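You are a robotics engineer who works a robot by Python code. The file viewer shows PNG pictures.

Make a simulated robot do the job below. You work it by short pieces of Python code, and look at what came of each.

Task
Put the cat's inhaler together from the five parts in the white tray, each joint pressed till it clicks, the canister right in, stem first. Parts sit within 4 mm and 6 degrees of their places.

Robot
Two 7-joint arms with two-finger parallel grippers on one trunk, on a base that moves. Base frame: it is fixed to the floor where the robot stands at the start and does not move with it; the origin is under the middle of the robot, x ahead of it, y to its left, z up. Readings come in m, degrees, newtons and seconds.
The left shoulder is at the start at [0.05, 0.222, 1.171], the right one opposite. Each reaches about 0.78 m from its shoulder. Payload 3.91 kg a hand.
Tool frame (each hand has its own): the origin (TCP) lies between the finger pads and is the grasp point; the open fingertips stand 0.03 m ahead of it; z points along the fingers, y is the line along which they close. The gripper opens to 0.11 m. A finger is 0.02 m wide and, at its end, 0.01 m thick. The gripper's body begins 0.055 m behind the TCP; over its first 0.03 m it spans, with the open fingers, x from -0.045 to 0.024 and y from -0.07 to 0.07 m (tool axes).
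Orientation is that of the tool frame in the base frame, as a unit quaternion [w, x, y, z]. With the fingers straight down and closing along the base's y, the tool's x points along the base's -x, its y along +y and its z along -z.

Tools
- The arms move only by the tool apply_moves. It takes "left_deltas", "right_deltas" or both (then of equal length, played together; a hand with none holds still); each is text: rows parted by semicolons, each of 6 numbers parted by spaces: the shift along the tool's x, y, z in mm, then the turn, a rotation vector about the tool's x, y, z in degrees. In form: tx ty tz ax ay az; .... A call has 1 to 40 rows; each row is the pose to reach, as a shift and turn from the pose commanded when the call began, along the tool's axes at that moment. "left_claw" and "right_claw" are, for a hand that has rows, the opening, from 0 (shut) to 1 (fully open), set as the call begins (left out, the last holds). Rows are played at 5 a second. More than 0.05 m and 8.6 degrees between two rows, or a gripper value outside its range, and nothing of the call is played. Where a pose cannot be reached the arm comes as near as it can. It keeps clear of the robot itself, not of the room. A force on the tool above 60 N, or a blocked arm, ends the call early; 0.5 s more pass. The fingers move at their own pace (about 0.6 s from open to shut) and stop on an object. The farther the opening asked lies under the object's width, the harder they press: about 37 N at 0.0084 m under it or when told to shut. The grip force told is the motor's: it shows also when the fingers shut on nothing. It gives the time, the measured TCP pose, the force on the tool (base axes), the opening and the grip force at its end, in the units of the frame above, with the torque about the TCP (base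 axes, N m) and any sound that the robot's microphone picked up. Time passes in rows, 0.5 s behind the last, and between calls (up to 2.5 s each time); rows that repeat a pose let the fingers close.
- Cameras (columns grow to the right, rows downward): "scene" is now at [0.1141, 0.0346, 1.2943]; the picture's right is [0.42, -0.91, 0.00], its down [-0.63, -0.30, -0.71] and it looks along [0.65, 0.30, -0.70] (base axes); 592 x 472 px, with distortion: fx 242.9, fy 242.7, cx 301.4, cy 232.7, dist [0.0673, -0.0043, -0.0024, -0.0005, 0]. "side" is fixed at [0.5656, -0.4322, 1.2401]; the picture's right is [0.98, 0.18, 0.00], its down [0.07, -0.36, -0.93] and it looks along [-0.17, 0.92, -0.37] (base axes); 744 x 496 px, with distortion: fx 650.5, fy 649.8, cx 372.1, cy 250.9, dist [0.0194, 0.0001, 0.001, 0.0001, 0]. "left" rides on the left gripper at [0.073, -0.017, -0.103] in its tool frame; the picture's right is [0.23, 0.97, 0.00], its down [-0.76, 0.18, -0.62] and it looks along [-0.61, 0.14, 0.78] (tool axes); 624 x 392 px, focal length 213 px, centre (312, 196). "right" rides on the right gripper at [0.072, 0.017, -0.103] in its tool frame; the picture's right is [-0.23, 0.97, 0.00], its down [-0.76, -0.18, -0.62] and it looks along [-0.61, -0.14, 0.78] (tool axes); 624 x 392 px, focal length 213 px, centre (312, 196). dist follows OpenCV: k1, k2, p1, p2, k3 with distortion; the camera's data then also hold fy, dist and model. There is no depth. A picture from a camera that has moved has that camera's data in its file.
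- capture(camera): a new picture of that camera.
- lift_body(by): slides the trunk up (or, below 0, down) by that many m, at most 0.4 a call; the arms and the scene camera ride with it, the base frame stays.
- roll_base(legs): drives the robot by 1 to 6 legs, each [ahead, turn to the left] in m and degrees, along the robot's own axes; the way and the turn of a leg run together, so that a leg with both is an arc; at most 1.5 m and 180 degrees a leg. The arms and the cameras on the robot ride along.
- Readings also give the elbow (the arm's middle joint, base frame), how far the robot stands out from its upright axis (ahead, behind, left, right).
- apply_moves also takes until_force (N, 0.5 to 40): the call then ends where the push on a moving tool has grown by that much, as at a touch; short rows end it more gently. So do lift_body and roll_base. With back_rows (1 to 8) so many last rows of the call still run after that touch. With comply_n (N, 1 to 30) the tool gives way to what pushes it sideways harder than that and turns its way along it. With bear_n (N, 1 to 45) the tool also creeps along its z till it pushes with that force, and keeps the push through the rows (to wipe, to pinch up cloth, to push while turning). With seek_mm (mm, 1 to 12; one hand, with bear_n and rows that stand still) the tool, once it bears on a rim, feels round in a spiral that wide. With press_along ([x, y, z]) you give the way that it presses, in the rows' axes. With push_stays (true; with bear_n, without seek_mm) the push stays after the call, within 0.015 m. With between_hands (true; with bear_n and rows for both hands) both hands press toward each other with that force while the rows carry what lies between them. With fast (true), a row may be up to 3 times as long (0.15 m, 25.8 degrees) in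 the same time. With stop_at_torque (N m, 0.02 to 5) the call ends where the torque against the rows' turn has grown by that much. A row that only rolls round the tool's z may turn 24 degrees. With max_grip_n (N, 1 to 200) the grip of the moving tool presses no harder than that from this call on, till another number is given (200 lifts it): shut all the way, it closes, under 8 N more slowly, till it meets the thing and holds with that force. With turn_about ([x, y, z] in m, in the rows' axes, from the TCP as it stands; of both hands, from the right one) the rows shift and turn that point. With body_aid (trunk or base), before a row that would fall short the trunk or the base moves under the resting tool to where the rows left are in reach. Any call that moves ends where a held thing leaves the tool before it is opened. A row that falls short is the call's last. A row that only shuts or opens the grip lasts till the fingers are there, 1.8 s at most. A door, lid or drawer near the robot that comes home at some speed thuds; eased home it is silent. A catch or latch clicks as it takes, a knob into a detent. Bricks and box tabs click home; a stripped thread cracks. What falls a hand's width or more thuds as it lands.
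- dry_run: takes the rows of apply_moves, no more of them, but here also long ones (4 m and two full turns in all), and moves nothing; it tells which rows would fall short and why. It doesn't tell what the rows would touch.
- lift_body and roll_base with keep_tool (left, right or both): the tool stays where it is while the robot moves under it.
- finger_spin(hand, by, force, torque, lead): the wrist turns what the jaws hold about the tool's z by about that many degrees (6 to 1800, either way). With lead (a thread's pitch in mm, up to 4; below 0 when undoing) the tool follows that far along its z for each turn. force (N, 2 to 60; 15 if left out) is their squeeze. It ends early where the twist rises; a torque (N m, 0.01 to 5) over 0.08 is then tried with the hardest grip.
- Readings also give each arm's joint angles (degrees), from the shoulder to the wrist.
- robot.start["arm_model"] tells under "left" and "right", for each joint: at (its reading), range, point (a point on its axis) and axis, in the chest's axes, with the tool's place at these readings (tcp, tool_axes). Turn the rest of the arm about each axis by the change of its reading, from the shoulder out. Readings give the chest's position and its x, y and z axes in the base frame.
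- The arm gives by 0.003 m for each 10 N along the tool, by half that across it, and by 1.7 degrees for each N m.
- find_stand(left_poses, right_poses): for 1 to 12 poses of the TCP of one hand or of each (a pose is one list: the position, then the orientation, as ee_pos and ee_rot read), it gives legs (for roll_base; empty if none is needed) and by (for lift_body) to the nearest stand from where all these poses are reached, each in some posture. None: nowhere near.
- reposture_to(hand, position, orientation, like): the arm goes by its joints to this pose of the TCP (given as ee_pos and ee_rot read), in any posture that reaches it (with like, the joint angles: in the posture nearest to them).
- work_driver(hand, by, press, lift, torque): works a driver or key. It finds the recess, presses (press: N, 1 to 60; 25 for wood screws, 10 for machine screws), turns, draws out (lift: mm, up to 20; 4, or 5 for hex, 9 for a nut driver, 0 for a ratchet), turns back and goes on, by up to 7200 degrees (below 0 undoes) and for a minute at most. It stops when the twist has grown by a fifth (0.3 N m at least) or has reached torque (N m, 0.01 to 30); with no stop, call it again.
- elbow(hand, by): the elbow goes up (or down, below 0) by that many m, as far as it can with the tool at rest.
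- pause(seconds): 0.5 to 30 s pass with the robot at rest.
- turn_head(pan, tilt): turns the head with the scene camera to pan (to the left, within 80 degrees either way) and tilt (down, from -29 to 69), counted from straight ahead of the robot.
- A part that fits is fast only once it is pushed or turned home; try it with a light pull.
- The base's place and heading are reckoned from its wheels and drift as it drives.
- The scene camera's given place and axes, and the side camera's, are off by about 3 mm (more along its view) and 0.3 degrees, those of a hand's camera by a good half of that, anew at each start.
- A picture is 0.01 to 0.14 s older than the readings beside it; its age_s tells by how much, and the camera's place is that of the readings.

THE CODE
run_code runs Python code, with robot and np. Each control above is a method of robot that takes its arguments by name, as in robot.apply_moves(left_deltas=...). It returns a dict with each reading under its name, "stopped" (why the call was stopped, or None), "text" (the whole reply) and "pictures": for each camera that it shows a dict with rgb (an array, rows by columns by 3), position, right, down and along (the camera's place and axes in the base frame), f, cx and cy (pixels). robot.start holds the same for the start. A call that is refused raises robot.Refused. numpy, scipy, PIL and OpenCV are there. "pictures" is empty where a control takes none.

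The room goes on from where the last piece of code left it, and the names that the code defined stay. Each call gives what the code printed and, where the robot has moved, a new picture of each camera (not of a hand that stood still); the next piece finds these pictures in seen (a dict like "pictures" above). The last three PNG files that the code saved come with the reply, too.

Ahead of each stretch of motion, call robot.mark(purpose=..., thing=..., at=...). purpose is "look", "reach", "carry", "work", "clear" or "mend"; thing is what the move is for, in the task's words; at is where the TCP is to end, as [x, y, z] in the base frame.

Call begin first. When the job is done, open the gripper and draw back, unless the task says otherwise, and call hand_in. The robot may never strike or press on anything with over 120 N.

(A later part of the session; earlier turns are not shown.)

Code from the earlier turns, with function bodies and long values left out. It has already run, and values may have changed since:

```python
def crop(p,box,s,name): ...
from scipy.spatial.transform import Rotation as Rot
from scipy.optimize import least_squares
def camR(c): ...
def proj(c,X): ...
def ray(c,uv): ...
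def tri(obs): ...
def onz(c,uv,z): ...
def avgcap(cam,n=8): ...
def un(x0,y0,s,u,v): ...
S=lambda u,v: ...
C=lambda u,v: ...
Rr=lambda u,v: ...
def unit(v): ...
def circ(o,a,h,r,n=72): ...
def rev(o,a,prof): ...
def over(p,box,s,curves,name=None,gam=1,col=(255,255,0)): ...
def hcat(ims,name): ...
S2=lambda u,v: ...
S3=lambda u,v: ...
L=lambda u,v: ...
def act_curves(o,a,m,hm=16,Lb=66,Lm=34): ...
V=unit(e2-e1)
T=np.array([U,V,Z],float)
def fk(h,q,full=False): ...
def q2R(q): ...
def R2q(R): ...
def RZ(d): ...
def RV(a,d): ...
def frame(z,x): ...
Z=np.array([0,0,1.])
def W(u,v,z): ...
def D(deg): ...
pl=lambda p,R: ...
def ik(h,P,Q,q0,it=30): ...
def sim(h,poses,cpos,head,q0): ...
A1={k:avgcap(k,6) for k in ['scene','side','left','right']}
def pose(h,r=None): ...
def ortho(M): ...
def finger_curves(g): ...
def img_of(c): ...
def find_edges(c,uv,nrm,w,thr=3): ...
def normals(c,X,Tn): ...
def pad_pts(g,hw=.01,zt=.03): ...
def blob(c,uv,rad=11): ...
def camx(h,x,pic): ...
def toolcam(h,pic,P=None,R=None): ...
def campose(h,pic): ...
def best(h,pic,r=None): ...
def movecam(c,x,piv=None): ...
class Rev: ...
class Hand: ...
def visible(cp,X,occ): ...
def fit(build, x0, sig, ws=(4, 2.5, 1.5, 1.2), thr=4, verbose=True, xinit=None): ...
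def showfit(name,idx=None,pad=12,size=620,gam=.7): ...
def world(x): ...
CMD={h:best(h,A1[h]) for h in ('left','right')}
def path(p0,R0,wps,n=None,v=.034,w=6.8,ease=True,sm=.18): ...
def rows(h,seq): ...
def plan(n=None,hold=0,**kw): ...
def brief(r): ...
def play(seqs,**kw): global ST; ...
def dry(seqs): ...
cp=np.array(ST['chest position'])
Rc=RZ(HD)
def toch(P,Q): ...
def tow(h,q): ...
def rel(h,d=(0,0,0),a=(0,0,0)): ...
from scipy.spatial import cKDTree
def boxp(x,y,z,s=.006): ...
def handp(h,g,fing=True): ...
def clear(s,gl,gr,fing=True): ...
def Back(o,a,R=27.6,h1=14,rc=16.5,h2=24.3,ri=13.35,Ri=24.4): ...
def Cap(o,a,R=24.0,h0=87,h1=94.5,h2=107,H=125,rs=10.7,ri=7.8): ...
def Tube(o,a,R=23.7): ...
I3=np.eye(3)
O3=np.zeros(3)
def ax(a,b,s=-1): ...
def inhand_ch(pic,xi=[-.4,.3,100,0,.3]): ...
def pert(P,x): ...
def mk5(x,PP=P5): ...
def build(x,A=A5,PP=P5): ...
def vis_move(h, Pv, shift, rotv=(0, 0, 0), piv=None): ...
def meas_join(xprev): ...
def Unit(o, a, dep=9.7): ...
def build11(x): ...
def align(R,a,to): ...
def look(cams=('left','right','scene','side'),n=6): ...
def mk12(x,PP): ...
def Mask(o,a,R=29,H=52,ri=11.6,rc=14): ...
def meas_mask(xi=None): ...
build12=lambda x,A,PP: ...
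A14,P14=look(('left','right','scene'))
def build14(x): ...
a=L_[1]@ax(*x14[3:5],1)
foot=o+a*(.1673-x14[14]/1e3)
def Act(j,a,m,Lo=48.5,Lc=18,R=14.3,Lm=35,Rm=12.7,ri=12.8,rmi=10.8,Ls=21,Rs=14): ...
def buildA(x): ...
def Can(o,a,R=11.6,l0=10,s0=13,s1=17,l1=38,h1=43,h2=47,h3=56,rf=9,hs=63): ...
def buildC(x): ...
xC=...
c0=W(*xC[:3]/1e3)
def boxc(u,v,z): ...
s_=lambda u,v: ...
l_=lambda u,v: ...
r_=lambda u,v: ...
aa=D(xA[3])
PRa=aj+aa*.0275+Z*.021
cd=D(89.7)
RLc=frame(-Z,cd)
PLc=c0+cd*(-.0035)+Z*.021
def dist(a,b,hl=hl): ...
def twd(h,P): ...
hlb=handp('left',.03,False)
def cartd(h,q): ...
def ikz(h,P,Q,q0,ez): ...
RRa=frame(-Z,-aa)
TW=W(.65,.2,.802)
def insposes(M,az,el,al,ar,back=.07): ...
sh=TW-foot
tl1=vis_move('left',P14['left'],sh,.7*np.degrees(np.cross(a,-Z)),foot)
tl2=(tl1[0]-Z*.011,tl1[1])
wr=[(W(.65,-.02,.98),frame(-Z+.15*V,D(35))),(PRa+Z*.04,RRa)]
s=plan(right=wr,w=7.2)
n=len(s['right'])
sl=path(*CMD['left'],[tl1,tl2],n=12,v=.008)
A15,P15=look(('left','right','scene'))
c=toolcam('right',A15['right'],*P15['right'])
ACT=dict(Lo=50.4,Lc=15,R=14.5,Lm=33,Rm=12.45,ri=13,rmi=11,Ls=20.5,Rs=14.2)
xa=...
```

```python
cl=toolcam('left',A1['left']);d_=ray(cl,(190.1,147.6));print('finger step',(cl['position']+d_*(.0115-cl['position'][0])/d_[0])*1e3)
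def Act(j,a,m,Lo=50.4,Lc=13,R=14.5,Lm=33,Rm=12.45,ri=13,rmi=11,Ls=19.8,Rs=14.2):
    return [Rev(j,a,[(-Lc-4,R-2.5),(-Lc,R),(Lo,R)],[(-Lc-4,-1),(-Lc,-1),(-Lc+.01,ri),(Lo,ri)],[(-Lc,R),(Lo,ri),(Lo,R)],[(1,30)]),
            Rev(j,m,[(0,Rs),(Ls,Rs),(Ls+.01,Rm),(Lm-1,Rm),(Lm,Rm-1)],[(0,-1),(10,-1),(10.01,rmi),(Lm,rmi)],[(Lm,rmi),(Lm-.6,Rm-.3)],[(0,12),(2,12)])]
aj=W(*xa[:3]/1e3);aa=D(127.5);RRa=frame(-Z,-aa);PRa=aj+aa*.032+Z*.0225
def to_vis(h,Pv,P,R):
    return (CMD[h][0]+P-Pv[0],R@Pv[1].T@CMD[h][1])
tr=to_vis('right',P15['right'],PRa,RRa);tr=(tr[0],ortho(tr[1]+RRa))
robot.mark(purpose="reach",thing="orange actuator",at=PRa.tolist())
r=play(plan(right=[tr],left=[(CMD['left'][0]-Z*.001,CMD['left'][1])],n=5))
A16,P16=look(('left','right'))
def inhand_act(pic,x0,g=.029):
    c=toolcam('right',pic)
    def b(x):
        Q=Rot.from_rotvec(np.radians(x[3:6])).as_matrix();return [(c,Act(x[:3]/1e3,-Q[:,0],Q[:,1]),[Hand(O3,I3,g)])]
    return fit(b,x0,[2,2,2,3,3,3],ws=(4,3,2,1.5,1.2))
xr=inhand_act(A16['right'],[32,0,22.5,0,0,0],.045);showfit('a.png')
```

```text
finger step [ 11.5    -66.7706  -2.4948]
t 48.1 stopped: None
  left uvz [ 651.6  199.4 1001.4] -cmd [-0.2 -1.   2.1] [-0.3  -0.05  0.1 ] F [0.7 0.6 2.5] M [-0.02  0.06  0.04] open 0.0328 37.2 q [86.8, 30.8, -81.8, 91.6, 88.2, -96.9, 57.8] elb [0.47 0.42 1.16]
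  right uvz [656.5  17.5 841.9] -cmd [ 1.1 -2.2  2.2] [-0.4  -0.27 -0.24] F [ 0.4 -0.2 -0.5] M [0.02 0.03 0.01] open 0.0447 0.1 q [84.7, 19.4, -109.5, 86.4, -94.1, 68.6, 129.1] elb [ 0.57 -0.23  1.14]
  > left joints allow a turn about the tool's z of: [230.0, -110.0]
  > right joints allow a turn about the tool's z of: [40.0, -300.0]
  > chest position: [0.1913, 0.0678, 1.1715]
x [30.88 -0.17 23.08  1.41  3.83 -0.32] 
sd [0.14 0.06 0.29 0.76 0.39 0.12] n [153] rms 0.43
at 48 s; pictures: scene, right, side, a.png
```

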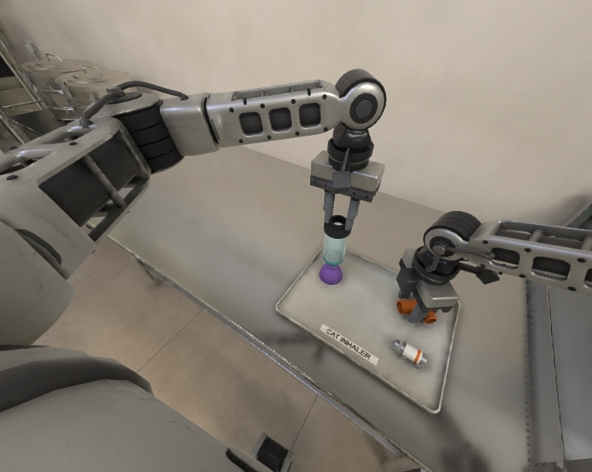

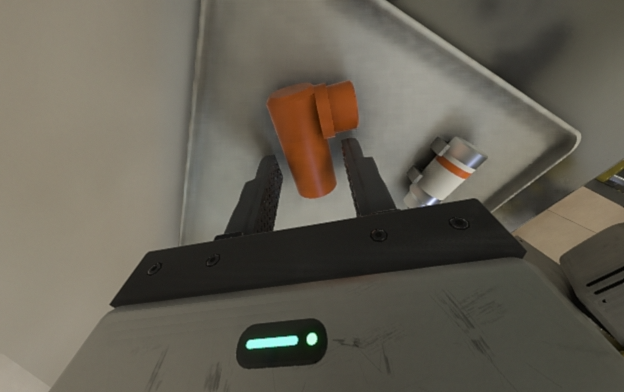

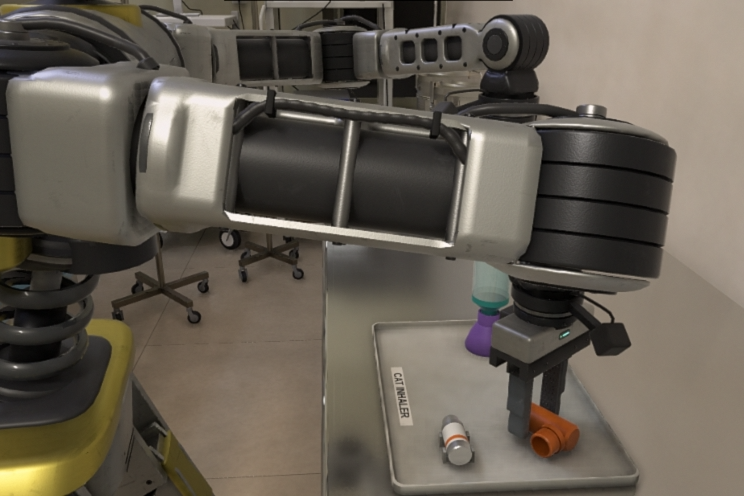

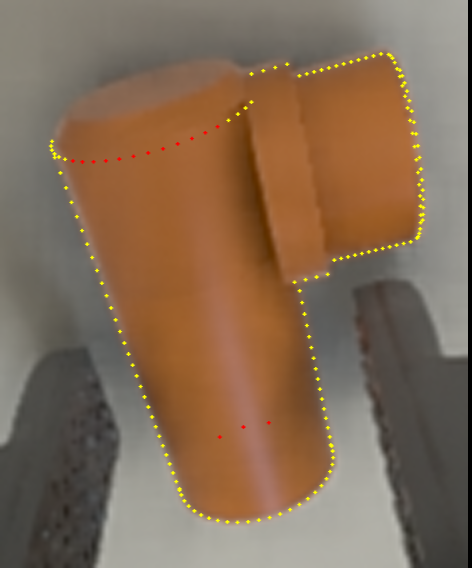

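```python
r=play({'right':[rel('right',(0,0,3))]*2,'left':[CMD['left']]*2},left_claw=.043/.11)
tl=(CMD['left'][0]+Z*.03,CMD['left'][1])
robot.mark(purpose="clear",thing="chamber standing on its mask (right hand grips the actuator)",at=tl[0].tolist())
s=plan(left=[tl],n=3);s['right']=[CMD['right']]*3
r=play(s,right_claw=0)
A17,P17=look()
xr=inhand_act(A17['right'],[31,0,21,0,0,0]);showfit('a.png')
```

```text
t 48.7 stopped: None
  left uvz [ 651.6  199.8 1000.9] -cmd [-0.2 -0.6  1.6] [-0.2  -0.17  0.1 ] F [0.7 1.2 4.5] M [ 0.07 -0.05  0.01] open 0.0432 0.5 q [86.7, 30.8, -81.9, 91.6, 88.0, -96.9, 57.9] elb [0.47 0.42 1.16]
  right uvz [654.7  18.1 838. ] -cmd [-0.7 -1.6  1.3] [-0.4  -0.27 -0.24] F [-0.   0.2  0.4] M [ 0.01 -0.02  0.  ] open 0.0447 0.0 q [84.2, 19.2, -109.7, 86.1, -94.5, 68.3, 129.3] elb [ 0.57 -0.24  1.13]
  > left joints allow a turn about the tool's z of: [230.0, -110.0]
  > right joints allow a turn about the tool's z of: [40.0, -300.0]
  > chest position: [0.1913, 0.0679, 1.1715]
t 49.7 stopped: None
  left uvz [ 652.1  201.  1030.9] -cmd [0.3 0.7 1.6] [-0.19 -0.06  0.1 ] F [ 0.7 -1.   0.5] M [ 0.01 -0.01  0.02] open 0.043 0.1 q [89.3, 30.4, -80.0, 91.1, 90.3, -100.2, 58.1] elb [0.47 0.41 1.17]
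  right uvz [654.9  17.7 837.8] -cmd [-0.5 -2.   1.1] [-0.4  -0.27 -0.24] F [-0.7 -0.1 -0.6] M [-0.   -0.01  0.03] open 0.0279 37.1 q [84.2, 19.2, -109.7, 86.2, -94.5, 68.3, 129.2] elb [ 0.57 -0.24  1.13]
  > left joints allow a turn about the tool's z of: [230.0, -110.0]
  > right joints allow a turn about the tool's z of: [40.0, -300.0]
  > chest position: [0.1915, 0.0679, 1.1715]
x [31.83 -0.45 18.88  3.04  3.21 -0.21] 
sd [0.12 0.05 0.24 0.69 0.38 0.16] n [120] rms 0.40
at 50 s; pictures: scene, right, left, side, a.png
```

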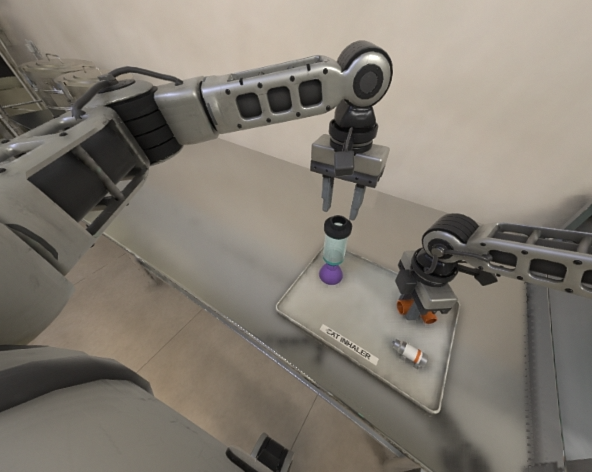

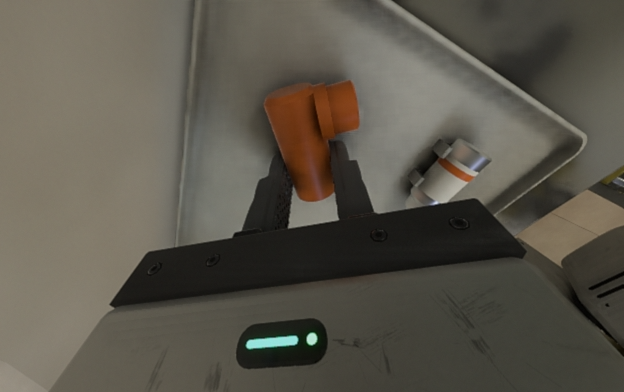

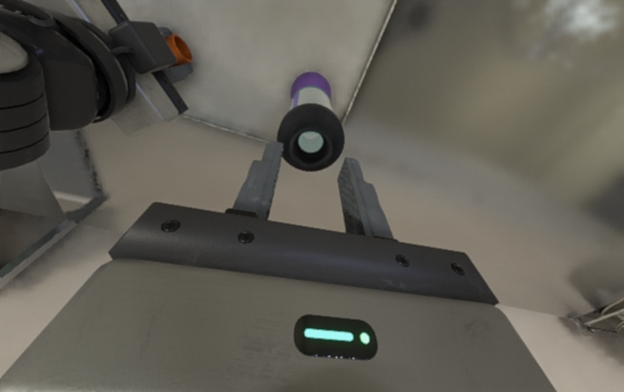

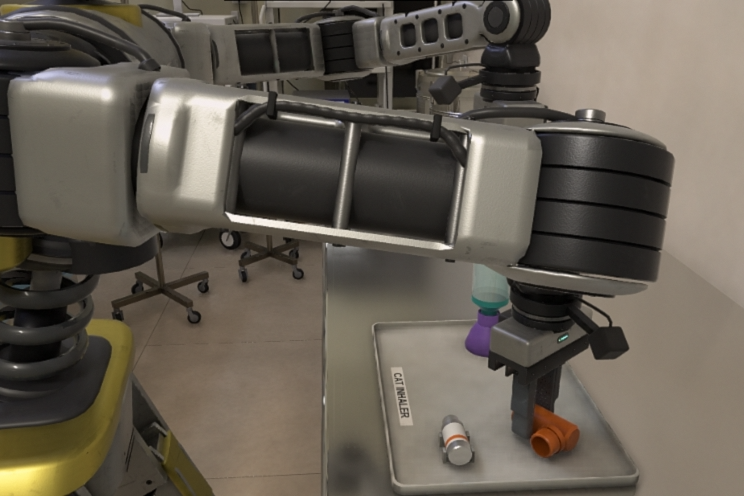

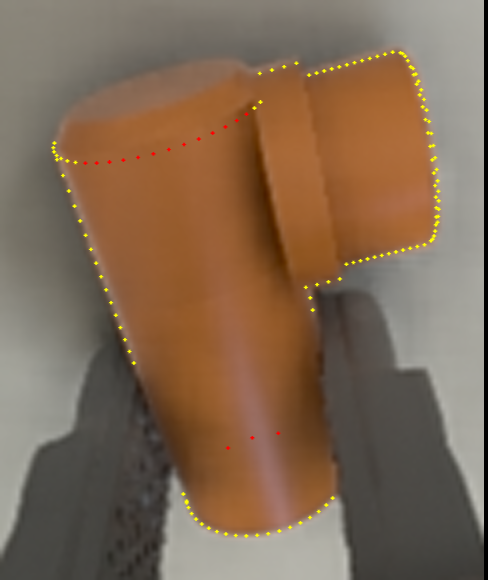

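```python
hl=handp('left',.036);hr=handp('right',.028)
Ri,Lp,Li=insposes(W(.667,-.035,.99),188,15,52,53)
PLc0=c0+cd*(-.0065)+Z*.023
sr=path(*CMD['right'],[(CMD['right'][0]+Z*.04,CMD['right'][1]),Ri],n=18)
sl=path(*CMD['left'],[(W(.575,.115,1.01),frame(-Z,D(155))),(PLc0+Z*.05,RLc),(PLc0,RLc)],n=24,v=.022)
s={'right':sr+[sr[-1]]*10,'left':[CMD['left']]*4+sl}
print(clear(s,.036,.028));print([int(1e3*twd('left',a)) for a in sl]);print([np.round(T@a[0]*1e3) for a in sl[-8:]]);dry(s)
```

```text
[68, 68, 72, 87, 103, 103, 101, 100, 102, 105, 108, 110, 112, 112, 101, 84, 71, 63, 53, 42, 40, 37, 40, 40, 41, 41, 43, 43]
[17, 16, 14, 11, 8, 15, 32, 48, 60, 71, 72, 73, 80, 91, 107, 121, 118, 118, 121, 123, 124, 124, 124, 124]
[array([569., -10., 915.]), array([568., -24., 904.]), array([567., -35., 891.]), array([567., -41., 875.]), array([567., -42., 860.]), array([567., -43., 849.]), array([567., -43., 842.]), array([567., -43., 840.])]
every row is in reach
at 50 s; pictures: scene, side
```

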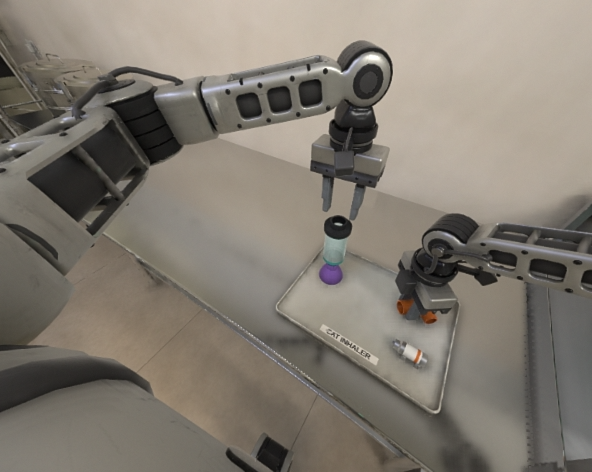

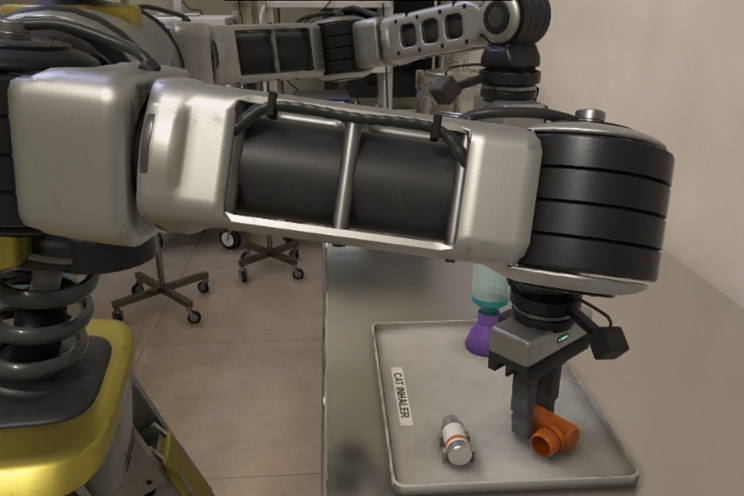

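```python
sl=path(*CMD['left'],[(W(.585,.13,1.045),frame(-Z,D(160))),(PLc0+Z*.055,RLc),(PLc0,RLc)],n=24,v=.022)
s={'right':sr+[sr[-1]]*9,'left':[CMD['left']]*3+sl}
print(min(clear(s,.036,.028)),min(int(1e3*twd('left',a)) for a in sl))
robot.mark(purpose="reach",thing="canister (right hand lifts the actuator to receive it)",at=PLc0.tolist())
r=play(s,left_claw=.036/.11)
A18,P18=look()
CAN=dict(R=11.75,l0=10.06,s0=13.6,s1=18,l1=38.3,h1=43,h2=47,h3=56.2,rf=8.95,hs=62)
c=toolcam('left',A18['left'],*P18['left'])
xc=fit(lambda x:[(c,[Can(W(*x[:3]/1e3),D(x[3]),**CAN)],[Hand(*P18['left'],.036)])],xC[:4],[2,2,1,1],ws=(4,3,2,1.5,1.2))
print('can base in L',P18['left'][1].T@(W(*xc[:3]/1e3)-P18['left'][0])*1e3,P18['left'][1].T@D(xc[3]))
showfit('a.png');over(A18['left'],(262,70,372,205),8,[],'b.png',gam=.7)
xr=inhand_act(A18['right'],[31,0,21,0,0,0])
```

```text
37 18
t 55.4 stopped: None
  left uvz [568.  -42.5 841.2] -cmd [0.9 0.1 1.3] [0.25 0.05 0.07] F [-0.4  0.7  0.1] M [-0.01 -0.02 -0.03] open 0.0359 0.0 q [73.1, -6.2, -98.6, 80.0, 74.5, -81.0, -9.3] elb [0.5  0.23 1.08]
  right uvz [694.4 -47.7 997.8] -cmd [-0.2  0.3  1.5] [-0.46  0.12 -0.55] F [ 0.  -0.2 -0.3] M [ 0.02 -0.01  0.  ] open 0.0278 37.0 q [73.9, 47.4, -77.0, 82.4, -49.0, 71.4, 32.2] elb [ 0.51 -0.37  1.11]
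  > left joints allow a turn about the tool's z of: [160.0, -210.0]
  > right joints allow a turn about the tool's z of: [170.0, -210.0]
  > chest position: [0.1903, 0.0678, 1.1709]
x [566.36 -36.91 815.96  89.66] 
sd [0.11 0.09 0.23 0.22] n [201] rms 0.40
can base in L [ 5.7527 -1.9506 25.6042] [1.     0.0005 0.0042]
x [32.48 -0.39 18.69 -0.26  1.66 -0.11] 
sd [0.12 0.06 0.25 0.59 0.29 0.15] n [131] rms 0.44
at 55 s; pictures: scene, right, left, side, a.png, b.png
```

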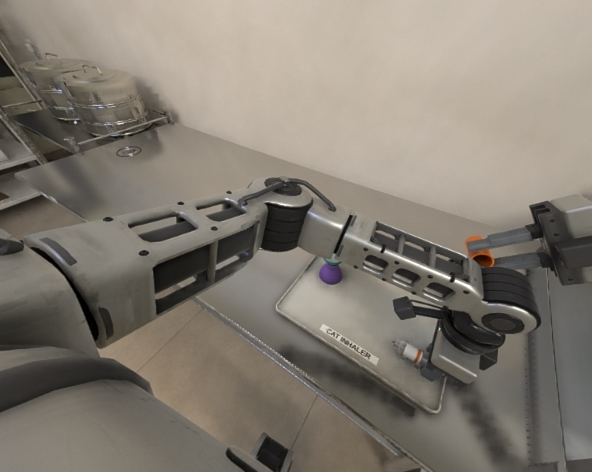

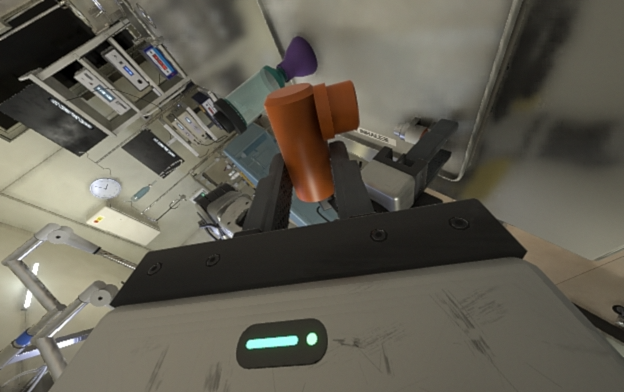

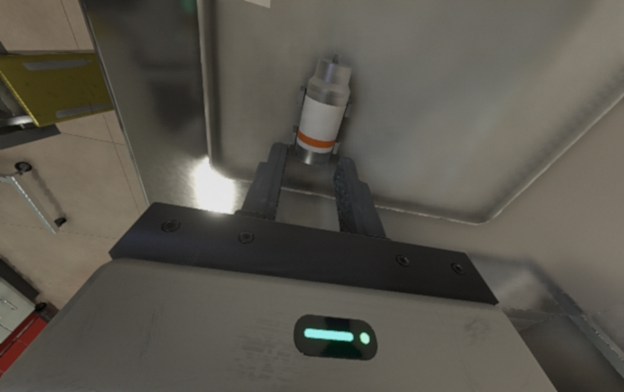

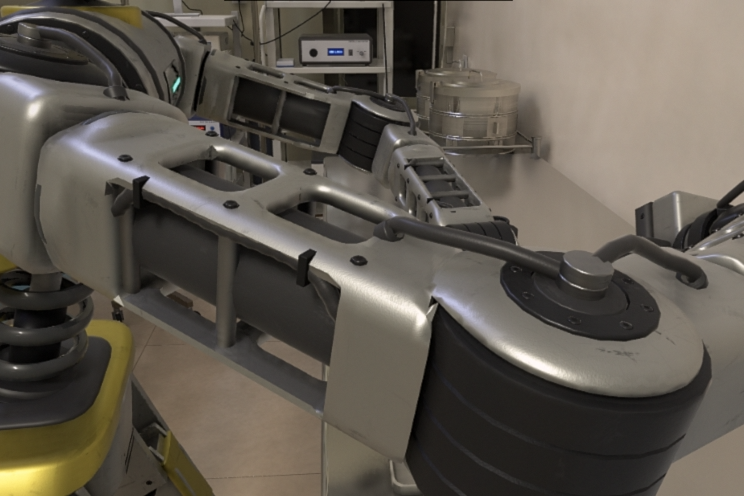

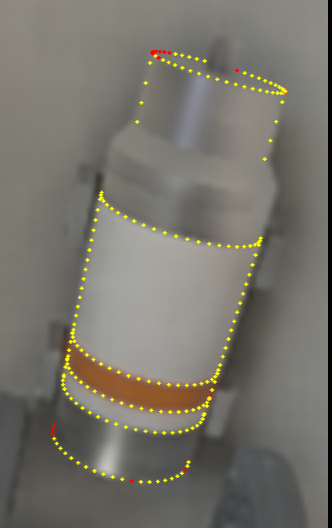

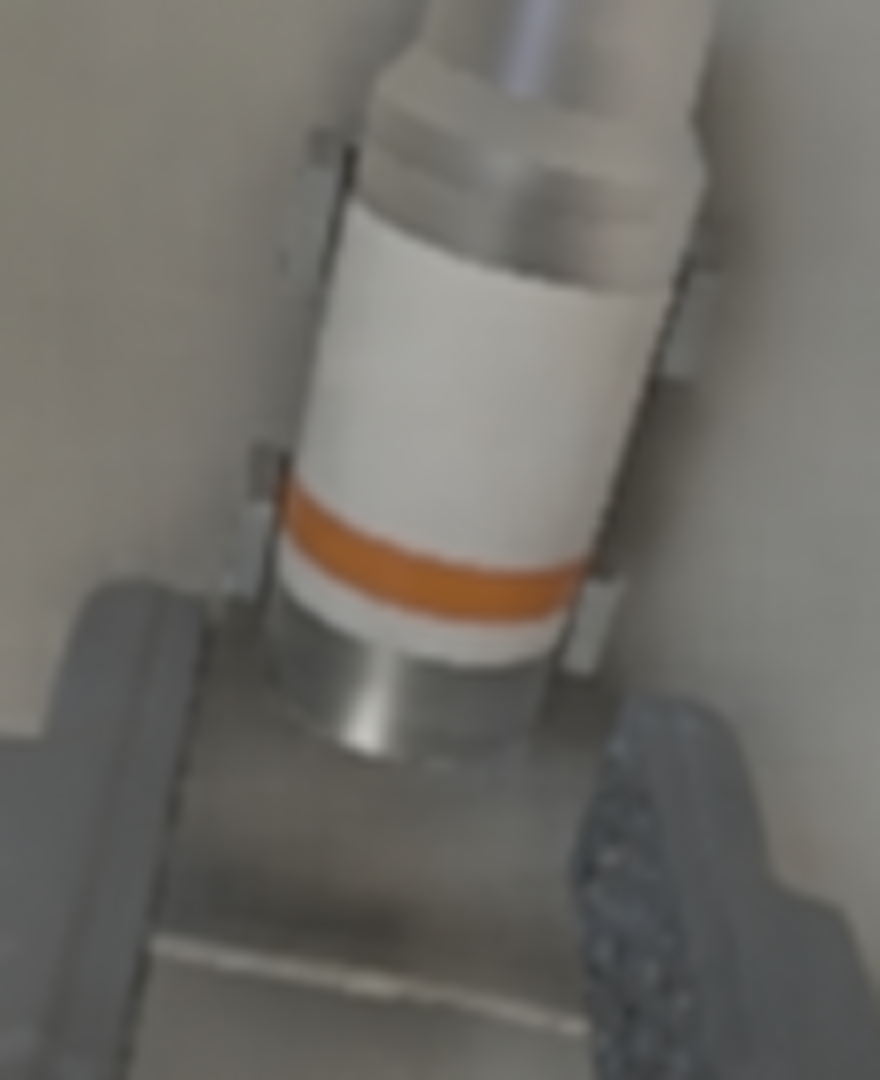

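```python
ct=toolcam('left',A18['left'])
for p in [(578,672),(605,578),(238,597),(262,503),(680,378),(700,272)]: print(onz(ct,un(262,70,8,*p),.0262)*1e3)
print('stem tip',onz(ct,(335.3,54.8),.0256)*1e3)
over(ct,(262,120,372,205),8,finger_curves(.0359),'b.png',gam=.7)
```

```text
[11.6067 12.8092 26.2   ]
[20.1847 12.451  26.2   ]
[ 11.6629 -16.1987  26.2   ]
[ 19.9409 -15.7418  26.2   ]
[36.7977 13.0536 26.2   ]
[44.3314 11.9481 26.2   ]
stem tip [65.1638 -2.9557 25.6   ]
at 55 s; pictures: b.png
```

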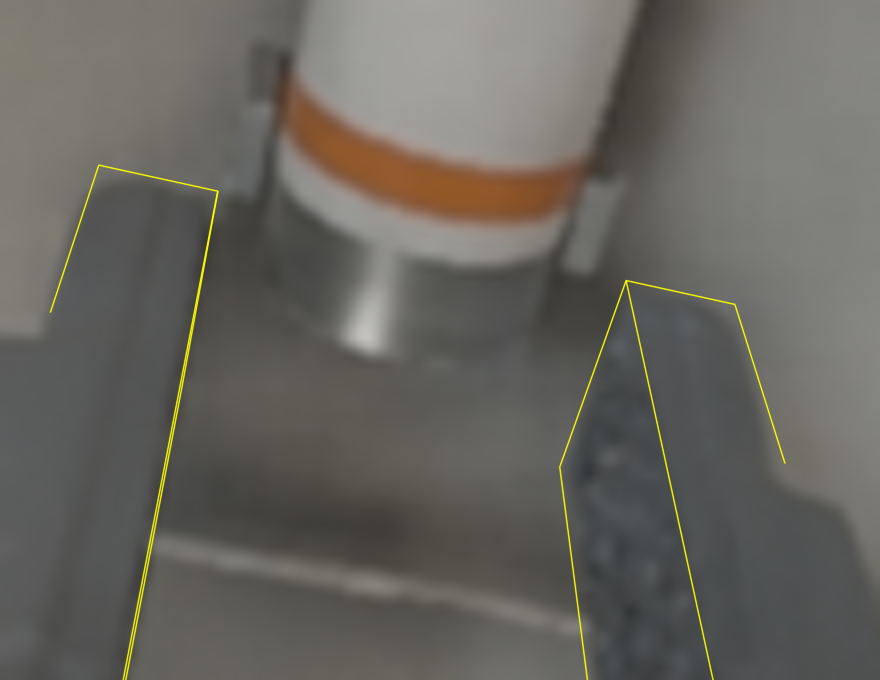

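```python
t=rel('left',(1.2,-1.9,3.2))
r=play(plan(left=[t],n=2,ease=False))
pic=avgcap('left',6)
def inhand_can(pic,x0,g=.023,sg=[2,2,2,1,1]):
    c=toolcam('left',pic)
    return fit(lambda x:[(c,[Can(x[:3]/1e3,[1,np.radians(x[3]),np.radians(x[4])],**CAN)],[Hand(O3,I3,g)])],x0,sg,ws=(4,3,2,1.5,1.2))
xl=inhand_can(pic,[4.5,0,22.5,0,0],.036)
over(toolcam('left',pic),(262,120,372,205),8,finger_curves(.0359),'b.png',gam=.7)
```

```text
t 56.1 stopped: None
  left uvz [567.2 -41.5 836.6] -cmd [ 2.  -0.1 -0.1] [0.09 0.07 0.07] F [ 0.1 -0.1 -0.1] M [-0.   -0.02  0.  ] open 0.0359 0.1 q [72.8, -5.8, -98.9, 80.5, 74.1, -80.6, -9.1] elb [0.5  0.23 1.08]
  right uvz [694.4 -47.7 997.7] -cmd [-0.2  0.3  1.4] [-0.46  0.12 -0.55] F [-0.2  0.5 -0.6] M [ 0.01  0.01 -0.04] open 0.0278 37.0 q [73.9, 47.4, -77.0, 82.4, -49.0, 71.4, 32.2] elb [ 0.51 -0.37  1.11]
  > left joints allow a turn about the tool's z of: [160.0, -210.0]
  > chest position: [0.1903, 0.0677, 1.1709]
x [ 4.54 -0.79 22.6   0.08  0.16] 
sd [0.11 0.11 0.23 0.22 0.37] n [201] rms 0.37
at 56 s; pictures: scene, left, side, b.png
```

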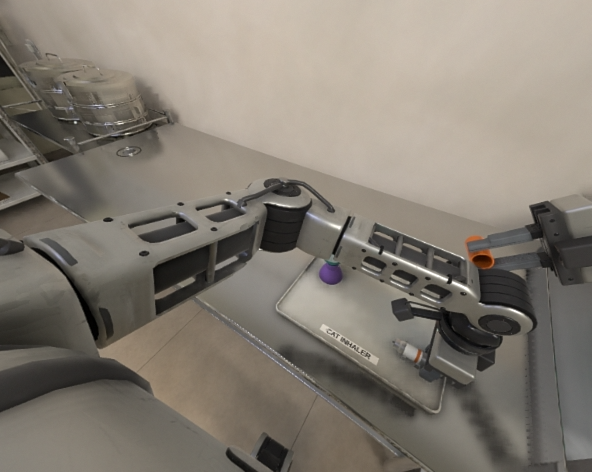

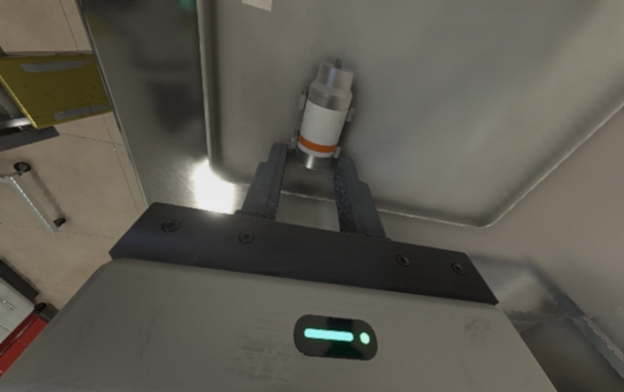

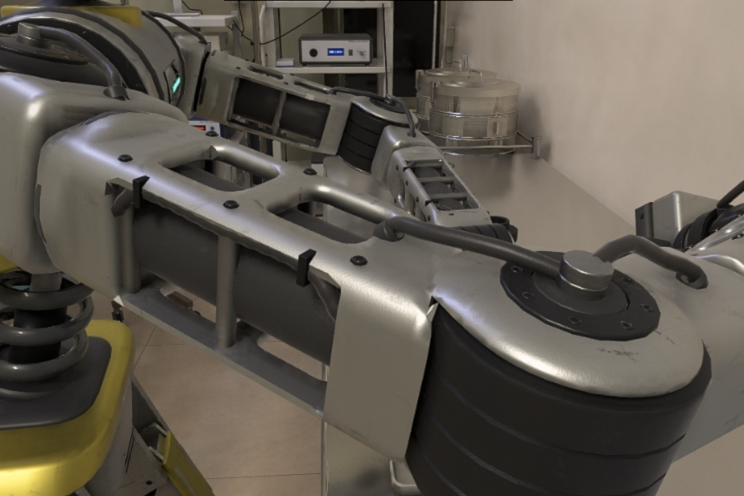

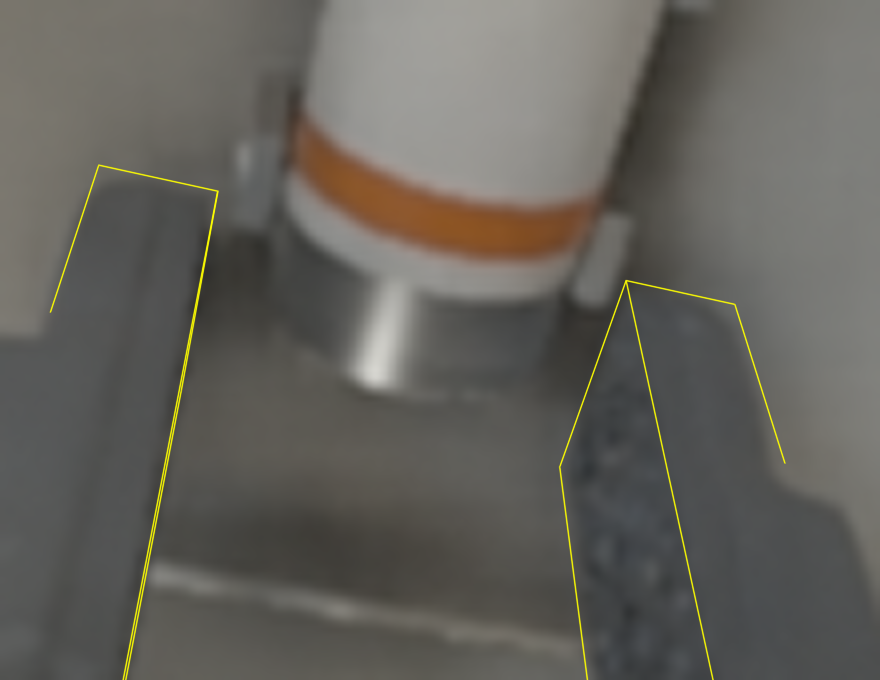

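```python
r=play({'left':[rel('left',(0,-.5,0))]*5},left_claw=0,max_grip_n=30)
pic=avgcap('left',6);xl=inhand_can(pic,xl,.023,[2,2,2,3,3])
over(toolcam('left',pic),(262,50,372,205),7,[],'b.png',gam=.7)
```

```text
t 57.7 stopped: None
  left uvz [565.8 -41.  836.8] -cmd [1.1 0.4 0.1] [0.02 0.16 0.14] F [-0.1  0.4 -0.5] M [ 0.    0.02 -0.04] open 0.0217 28.5 q [72.7, -5.6, -98.9, 80.9, 74.0, -80.7, -8.8] elb [0.5  0.23 1.08]
  right uvz [694.4 -47.7 997.8] -cmd [-0.2  0.3  1.5] [-0.46  0.12 -0.55] F [ 0.4  0.1 -1. ] M [-0.   -0.01  0.03] open 0.0278 36.5 q [73.9, 47.4, -77.0, 82.4, -49.0, 71.4, 32.2] elb [ 0.51 -0.37  1.11]
  > left joints allow a turn about the tool's z of: [160.0, -210.0]
  > chest position: [0.1903, 0.0678, 1.1709]
x [ 4.18  0.21 21.14  0.66  0.55] 
sd [0.11 0.12 0.25 0.22 0.42] n [199] rms 0.38
at 58 s; pictures: scene, left, side, b.png
```

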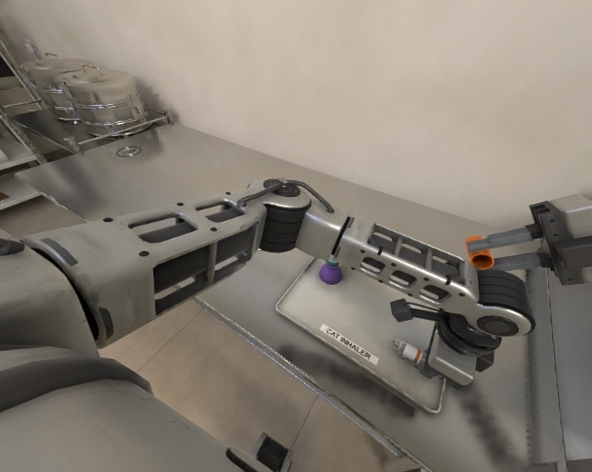

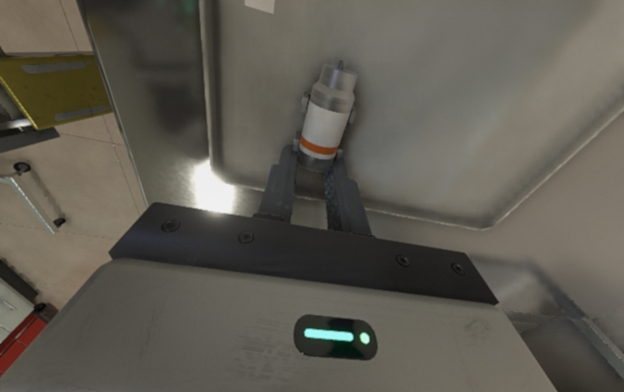

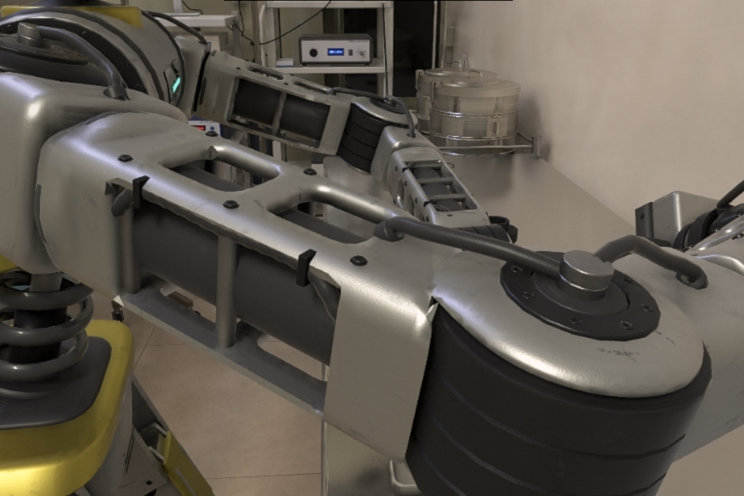

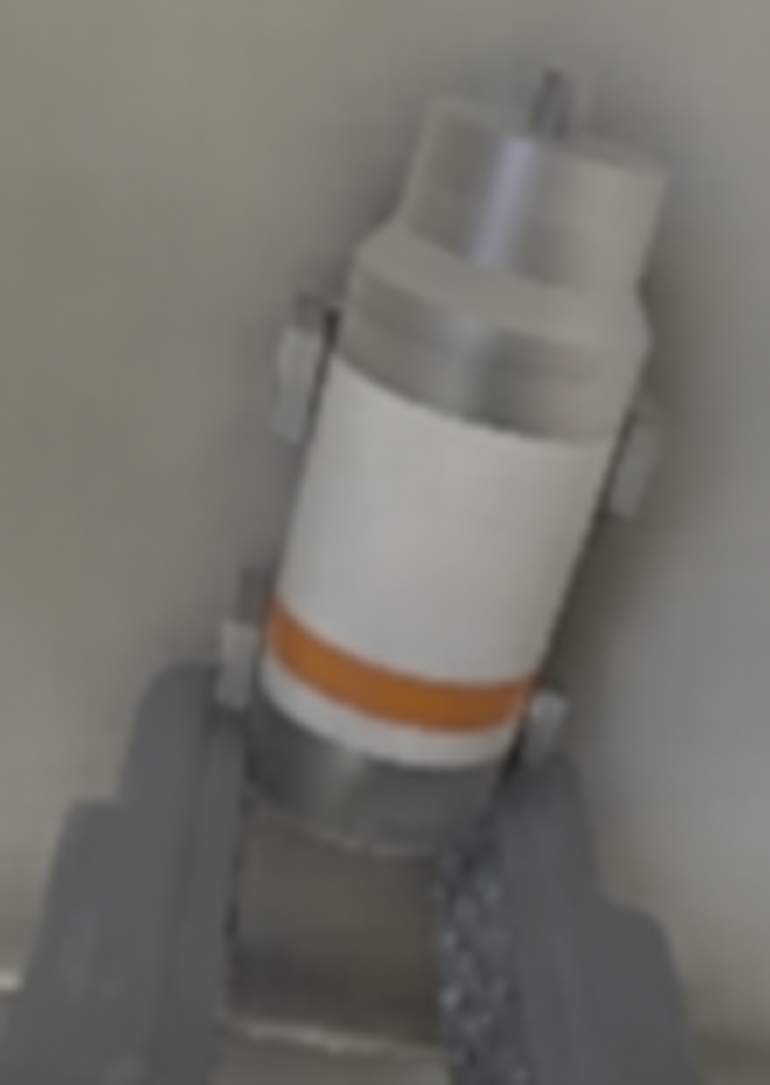

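```python
robot.mark(purpose="carry",thing="canister, stem first, to the actuator's open end",at=Lp[0].tolist())
r=play(plan(left=[rel('left',(-.5,0,-22))],n=4))
A19,P19=look(('left','right','scene'));xl=inhand_can(A19['left'],xl,.022,[2,2,2,3,3]);showfit('a.png')
# actuator as held, from the right and scene cameras
def actpose(R_,x):
    Q=R_[1]@Rot.from_rotvec(np.radians(x[3:6])).as_matrix();return R_[0]+R_[1]@x[:3]/1e3,-Q[:,0],Q[:,1]
j_,a_,m_=actpose(P19['right'],np.r_[xr[:3],0,.7,-.1]);M=j_+a_*.0504
aC=unit([1,np.radians(xl[3]),np.radians(xl[4])]);RLi=align(Lp[1],aC,-a_);PLi=M+a_*.072-RLi@xl[:3]/1e3
hl=handp('left',.022)
s=plan(left=[(PLi+a_*.025-Z*.01,RLi),(PLi,RLi)],w=6,v=.014,hold=1)
print(len(s['left']),clear(s,.022,.028),min(twd('left',a) for a in s['left']));dry(s)
obs=cKDTree(np.vstack([hr@P19['right'][1].T+P19['right'][0]]+rev(j_,a_,[(h,14.5) for h in range(-15,51,5)])+rev(j_,m_,[(h,13) for h in range(15,34,3)])))
cpts=np.vstack(rev(xl[:3]/1e3,aC,[(0,12),(20,12),(43,12),(56,9),(61,2)]))
print([int(1e3*obs.query(cpts@R.T+p)[0].min()) for p,R in s['left']])
print([int(1e3*obs.query(hl@R.T+p)[0].min()) for p,R in s['left']])
```

```text
t 58.8 stopped: None
  left uvz [565.5 -41.1 858.7] -cmd [0.8 0.8 0. ] [0.02 0.16 0.14] F [0.4 0.1 0. ] M [-0.04  0.   -0.02] open 0.0217 28.2 q [74.6, -5.4, -97.0, 82.9, 75.4, -83.0, -7.8] elb [0.51 0.24 1.09]
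  right uvz [694.4 -47.7 997.8] -cmd [-0.2  0.3  1.5] [-0.46  0.12 -0.55] F [ 0.8 -0.1  0.2] M [ 0.    0.01 -0.02] open 0.0278 36.7 q [73.9, 47.4, -77.0, 82.3, -49.0, 71.4, 32.2] elb [ 0.51 -0.37  1.11]
  > left joints allow a turn about the tool's z of: [160.0, -210.0]
  > chest position: [0.1902, 0.0678, 1.1709]
x [ 4.22  0.23 21.32  0.69  0.22] 
sd [0.18 0.12 0.25 0.23 0.62] n [181] rms 0.41
23 [43, 44, 46, 47, 47, 46, 45, 46, 48, 51, 54, 57, 60, 66, 72, 73, 76, 77, 72, 66, 62, 61, 61] 0.05581403230502613
every row is in reach
[153, 150, 144, 136, 129, 120, 112, 104, 94, 85, 75, 67, 58, 48, 40, 35, 31, 30, 25, 20, 17, 16, 16]
[39, 39, 40, 40, 40, 39, 38, 37, 40, 43, 47, 52, 59, 65, 71, 72, 75, 76, 71, 65, 62, 60, 60]
at 59 s; pictures: scene, left, side, a.png
```

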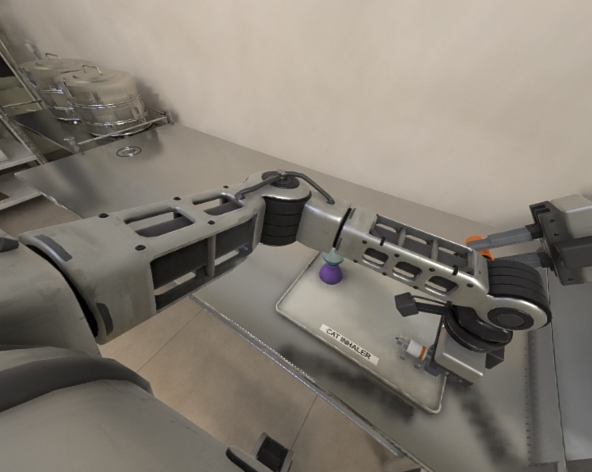

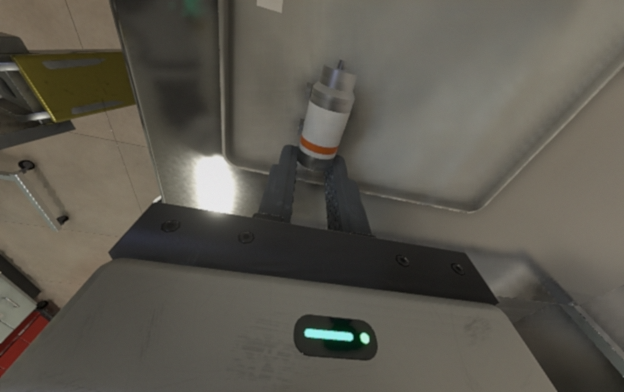

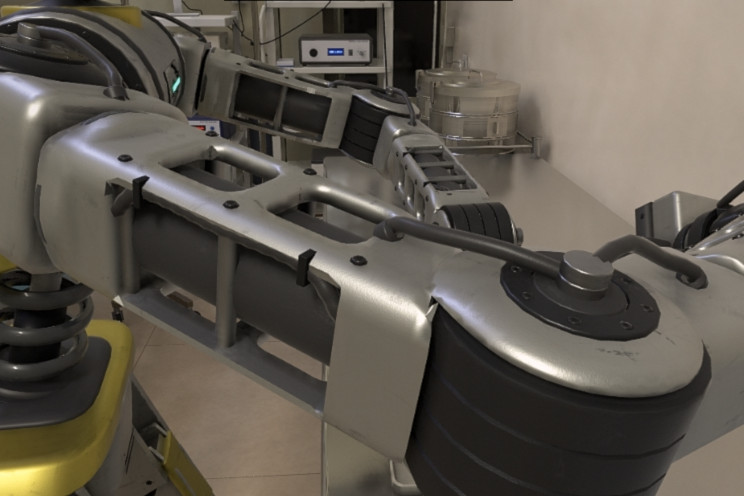

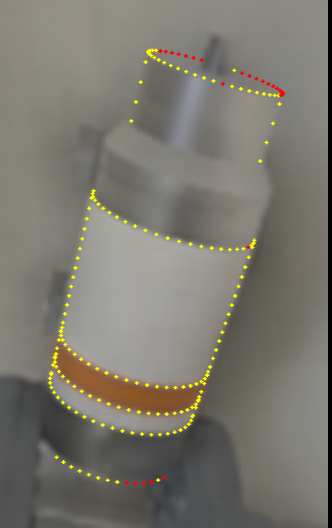

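```python
PLi=M+a_*.063-RLi@xl[:3]/1e3
s=plan(left=[(PLi+a_*.03-Z*.008,RLi),(PLi,RLi)],w=6,v=.014,hold=1)
r=play(s)
def mkc(x,PP):
    L_=pert(PP['left'],x[0:6]);R_=PP['right']
    return L_,R_,(L_[0]+L_[1]@x[6:9]/1e3,L_[1]@unit([1,np.radians(x[9]),np.radians(x[10])])),actpose(R_,x[11:17])
def buildc(x,A,PP):
    L_,R_,cn,ac=mkc(x,PP);ps=[Can(*cn,**CAN)]+Act(*ac,Lo=x[20],ri=x[21]);ps[1].circles=ps[1].circles[:2];oc=[Hand(*L_,.022),Hand(*R_,.028)]
    pr=[Can(*cn,**CAN)]+Act(*ac,Lo=x[20],ri=x[21])
    return [(toolcam('left',A['left'],*L_),pr,oc),(toolcam('right',A['right'],*R_),pr,oc),(movecam(A['scene'],np.r_[x[17:20],0,0,0]),ps,oc)]
def meas_can(xi=None,ws=(4,3,2,1.5,1.2)):
    A,PP=look(('left','right','scene'))
    xl_=inhand_can(A['left'],xl,.022,[2,2,2,3,3])
    x0=np.r_[-1,1,0,0,0,0,xl_,xr[:3],0,.7,-.1,2.8,-3,1.5,50.4,13]
    if xi is not None: xi=xi.copy();xi[6:11]=xl_
    x=fit(lambda x:buildc(x,A,PP),x0,[2]*3+[.25]*3+[.5,.5,.8,.7,1.5]+[1,.5,1,2,2,.5]+[3]*3+[1,.3],ws=ws,xinit=xi)
    L_,R_,cn,ac=mkc(x,PP);M=ac[0]+ac[1]*x[20]/1e3;k=((M-cn[0])@ac[1])/(cn[1]@ac[1])
    print('base to mouth %.1f'%(k*1e3),'offset at mouth (L axes)',L_[1].T@(cn[0]+k*cn[1]-M)*1e3,'angle',np.degrees(L_[1].T@np.cross(cn[1],-ac[1])))
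    return A,PP,x
A20,P20,x20=meas_can();showfit('a.png',size=600)
```

```text
t 63.5 stopped: None
  left uvz [ 607.6  -28.2 1019.3] -cmd [-1.  -1.9 -0.5] [0.01 0.11 0.11] F [-0.8  0.1  0. ] M [0.02 0.03 0.03] open 0.0217 28.2 q [72.0, 21.8, -75.1, 97.2, 104.0, -53.9, -108.4] elb [0.48 0.37 1.09]
  right uvz [694.4 -47.7 997.8] -cmd [-0.2  0.3  1.5] [-0.46  0.12 -0.55] F [-1.   0.1 -0.6] M [0. 0. 0.] open 0.0278 37.0 q [73.8, 47.4, -77.0, 82.3, -49.0, 71.3, 32.1] elb [ 0.51 -0.37  1.11]
  > left joints allow a turn about the tool's z of: [60.0, -310.0]
  > chest position: [0.19, 0.0676, 1.1714]
x [ 4.08  0.12 21.24  0.79  0.93] 
sd [0.08 0.12 0.23 0.2  0.37] n [202] rms 0.43
x [ 2.02  2.45  0.55 -0.02 -0.2  -0.13  4.1   0.13 21.17  0.72  0.96 32.27 -0.29 18.65  0.37  0.61 -0.38  3.5  -2.54  2.63 49.33 13.24] 
sd [0.35 0.41 0.28 0.25 0.2  0.21 0.07 0.1  0.21 0.17 0.3  0.12 0.06 0.26 0.63 0.31 0.2  1.88 0.3  1.77 0.32 0.28] n [255, 159, 121] rms 0.46
base to mouth 62.8 offset at mouth (L axes) [ 0.0016 -0.2195 -1.415 ] angle [-0.0094  0.9827 -0.174 ]
at 64 s; pictures: scene, left, side, a.png
```

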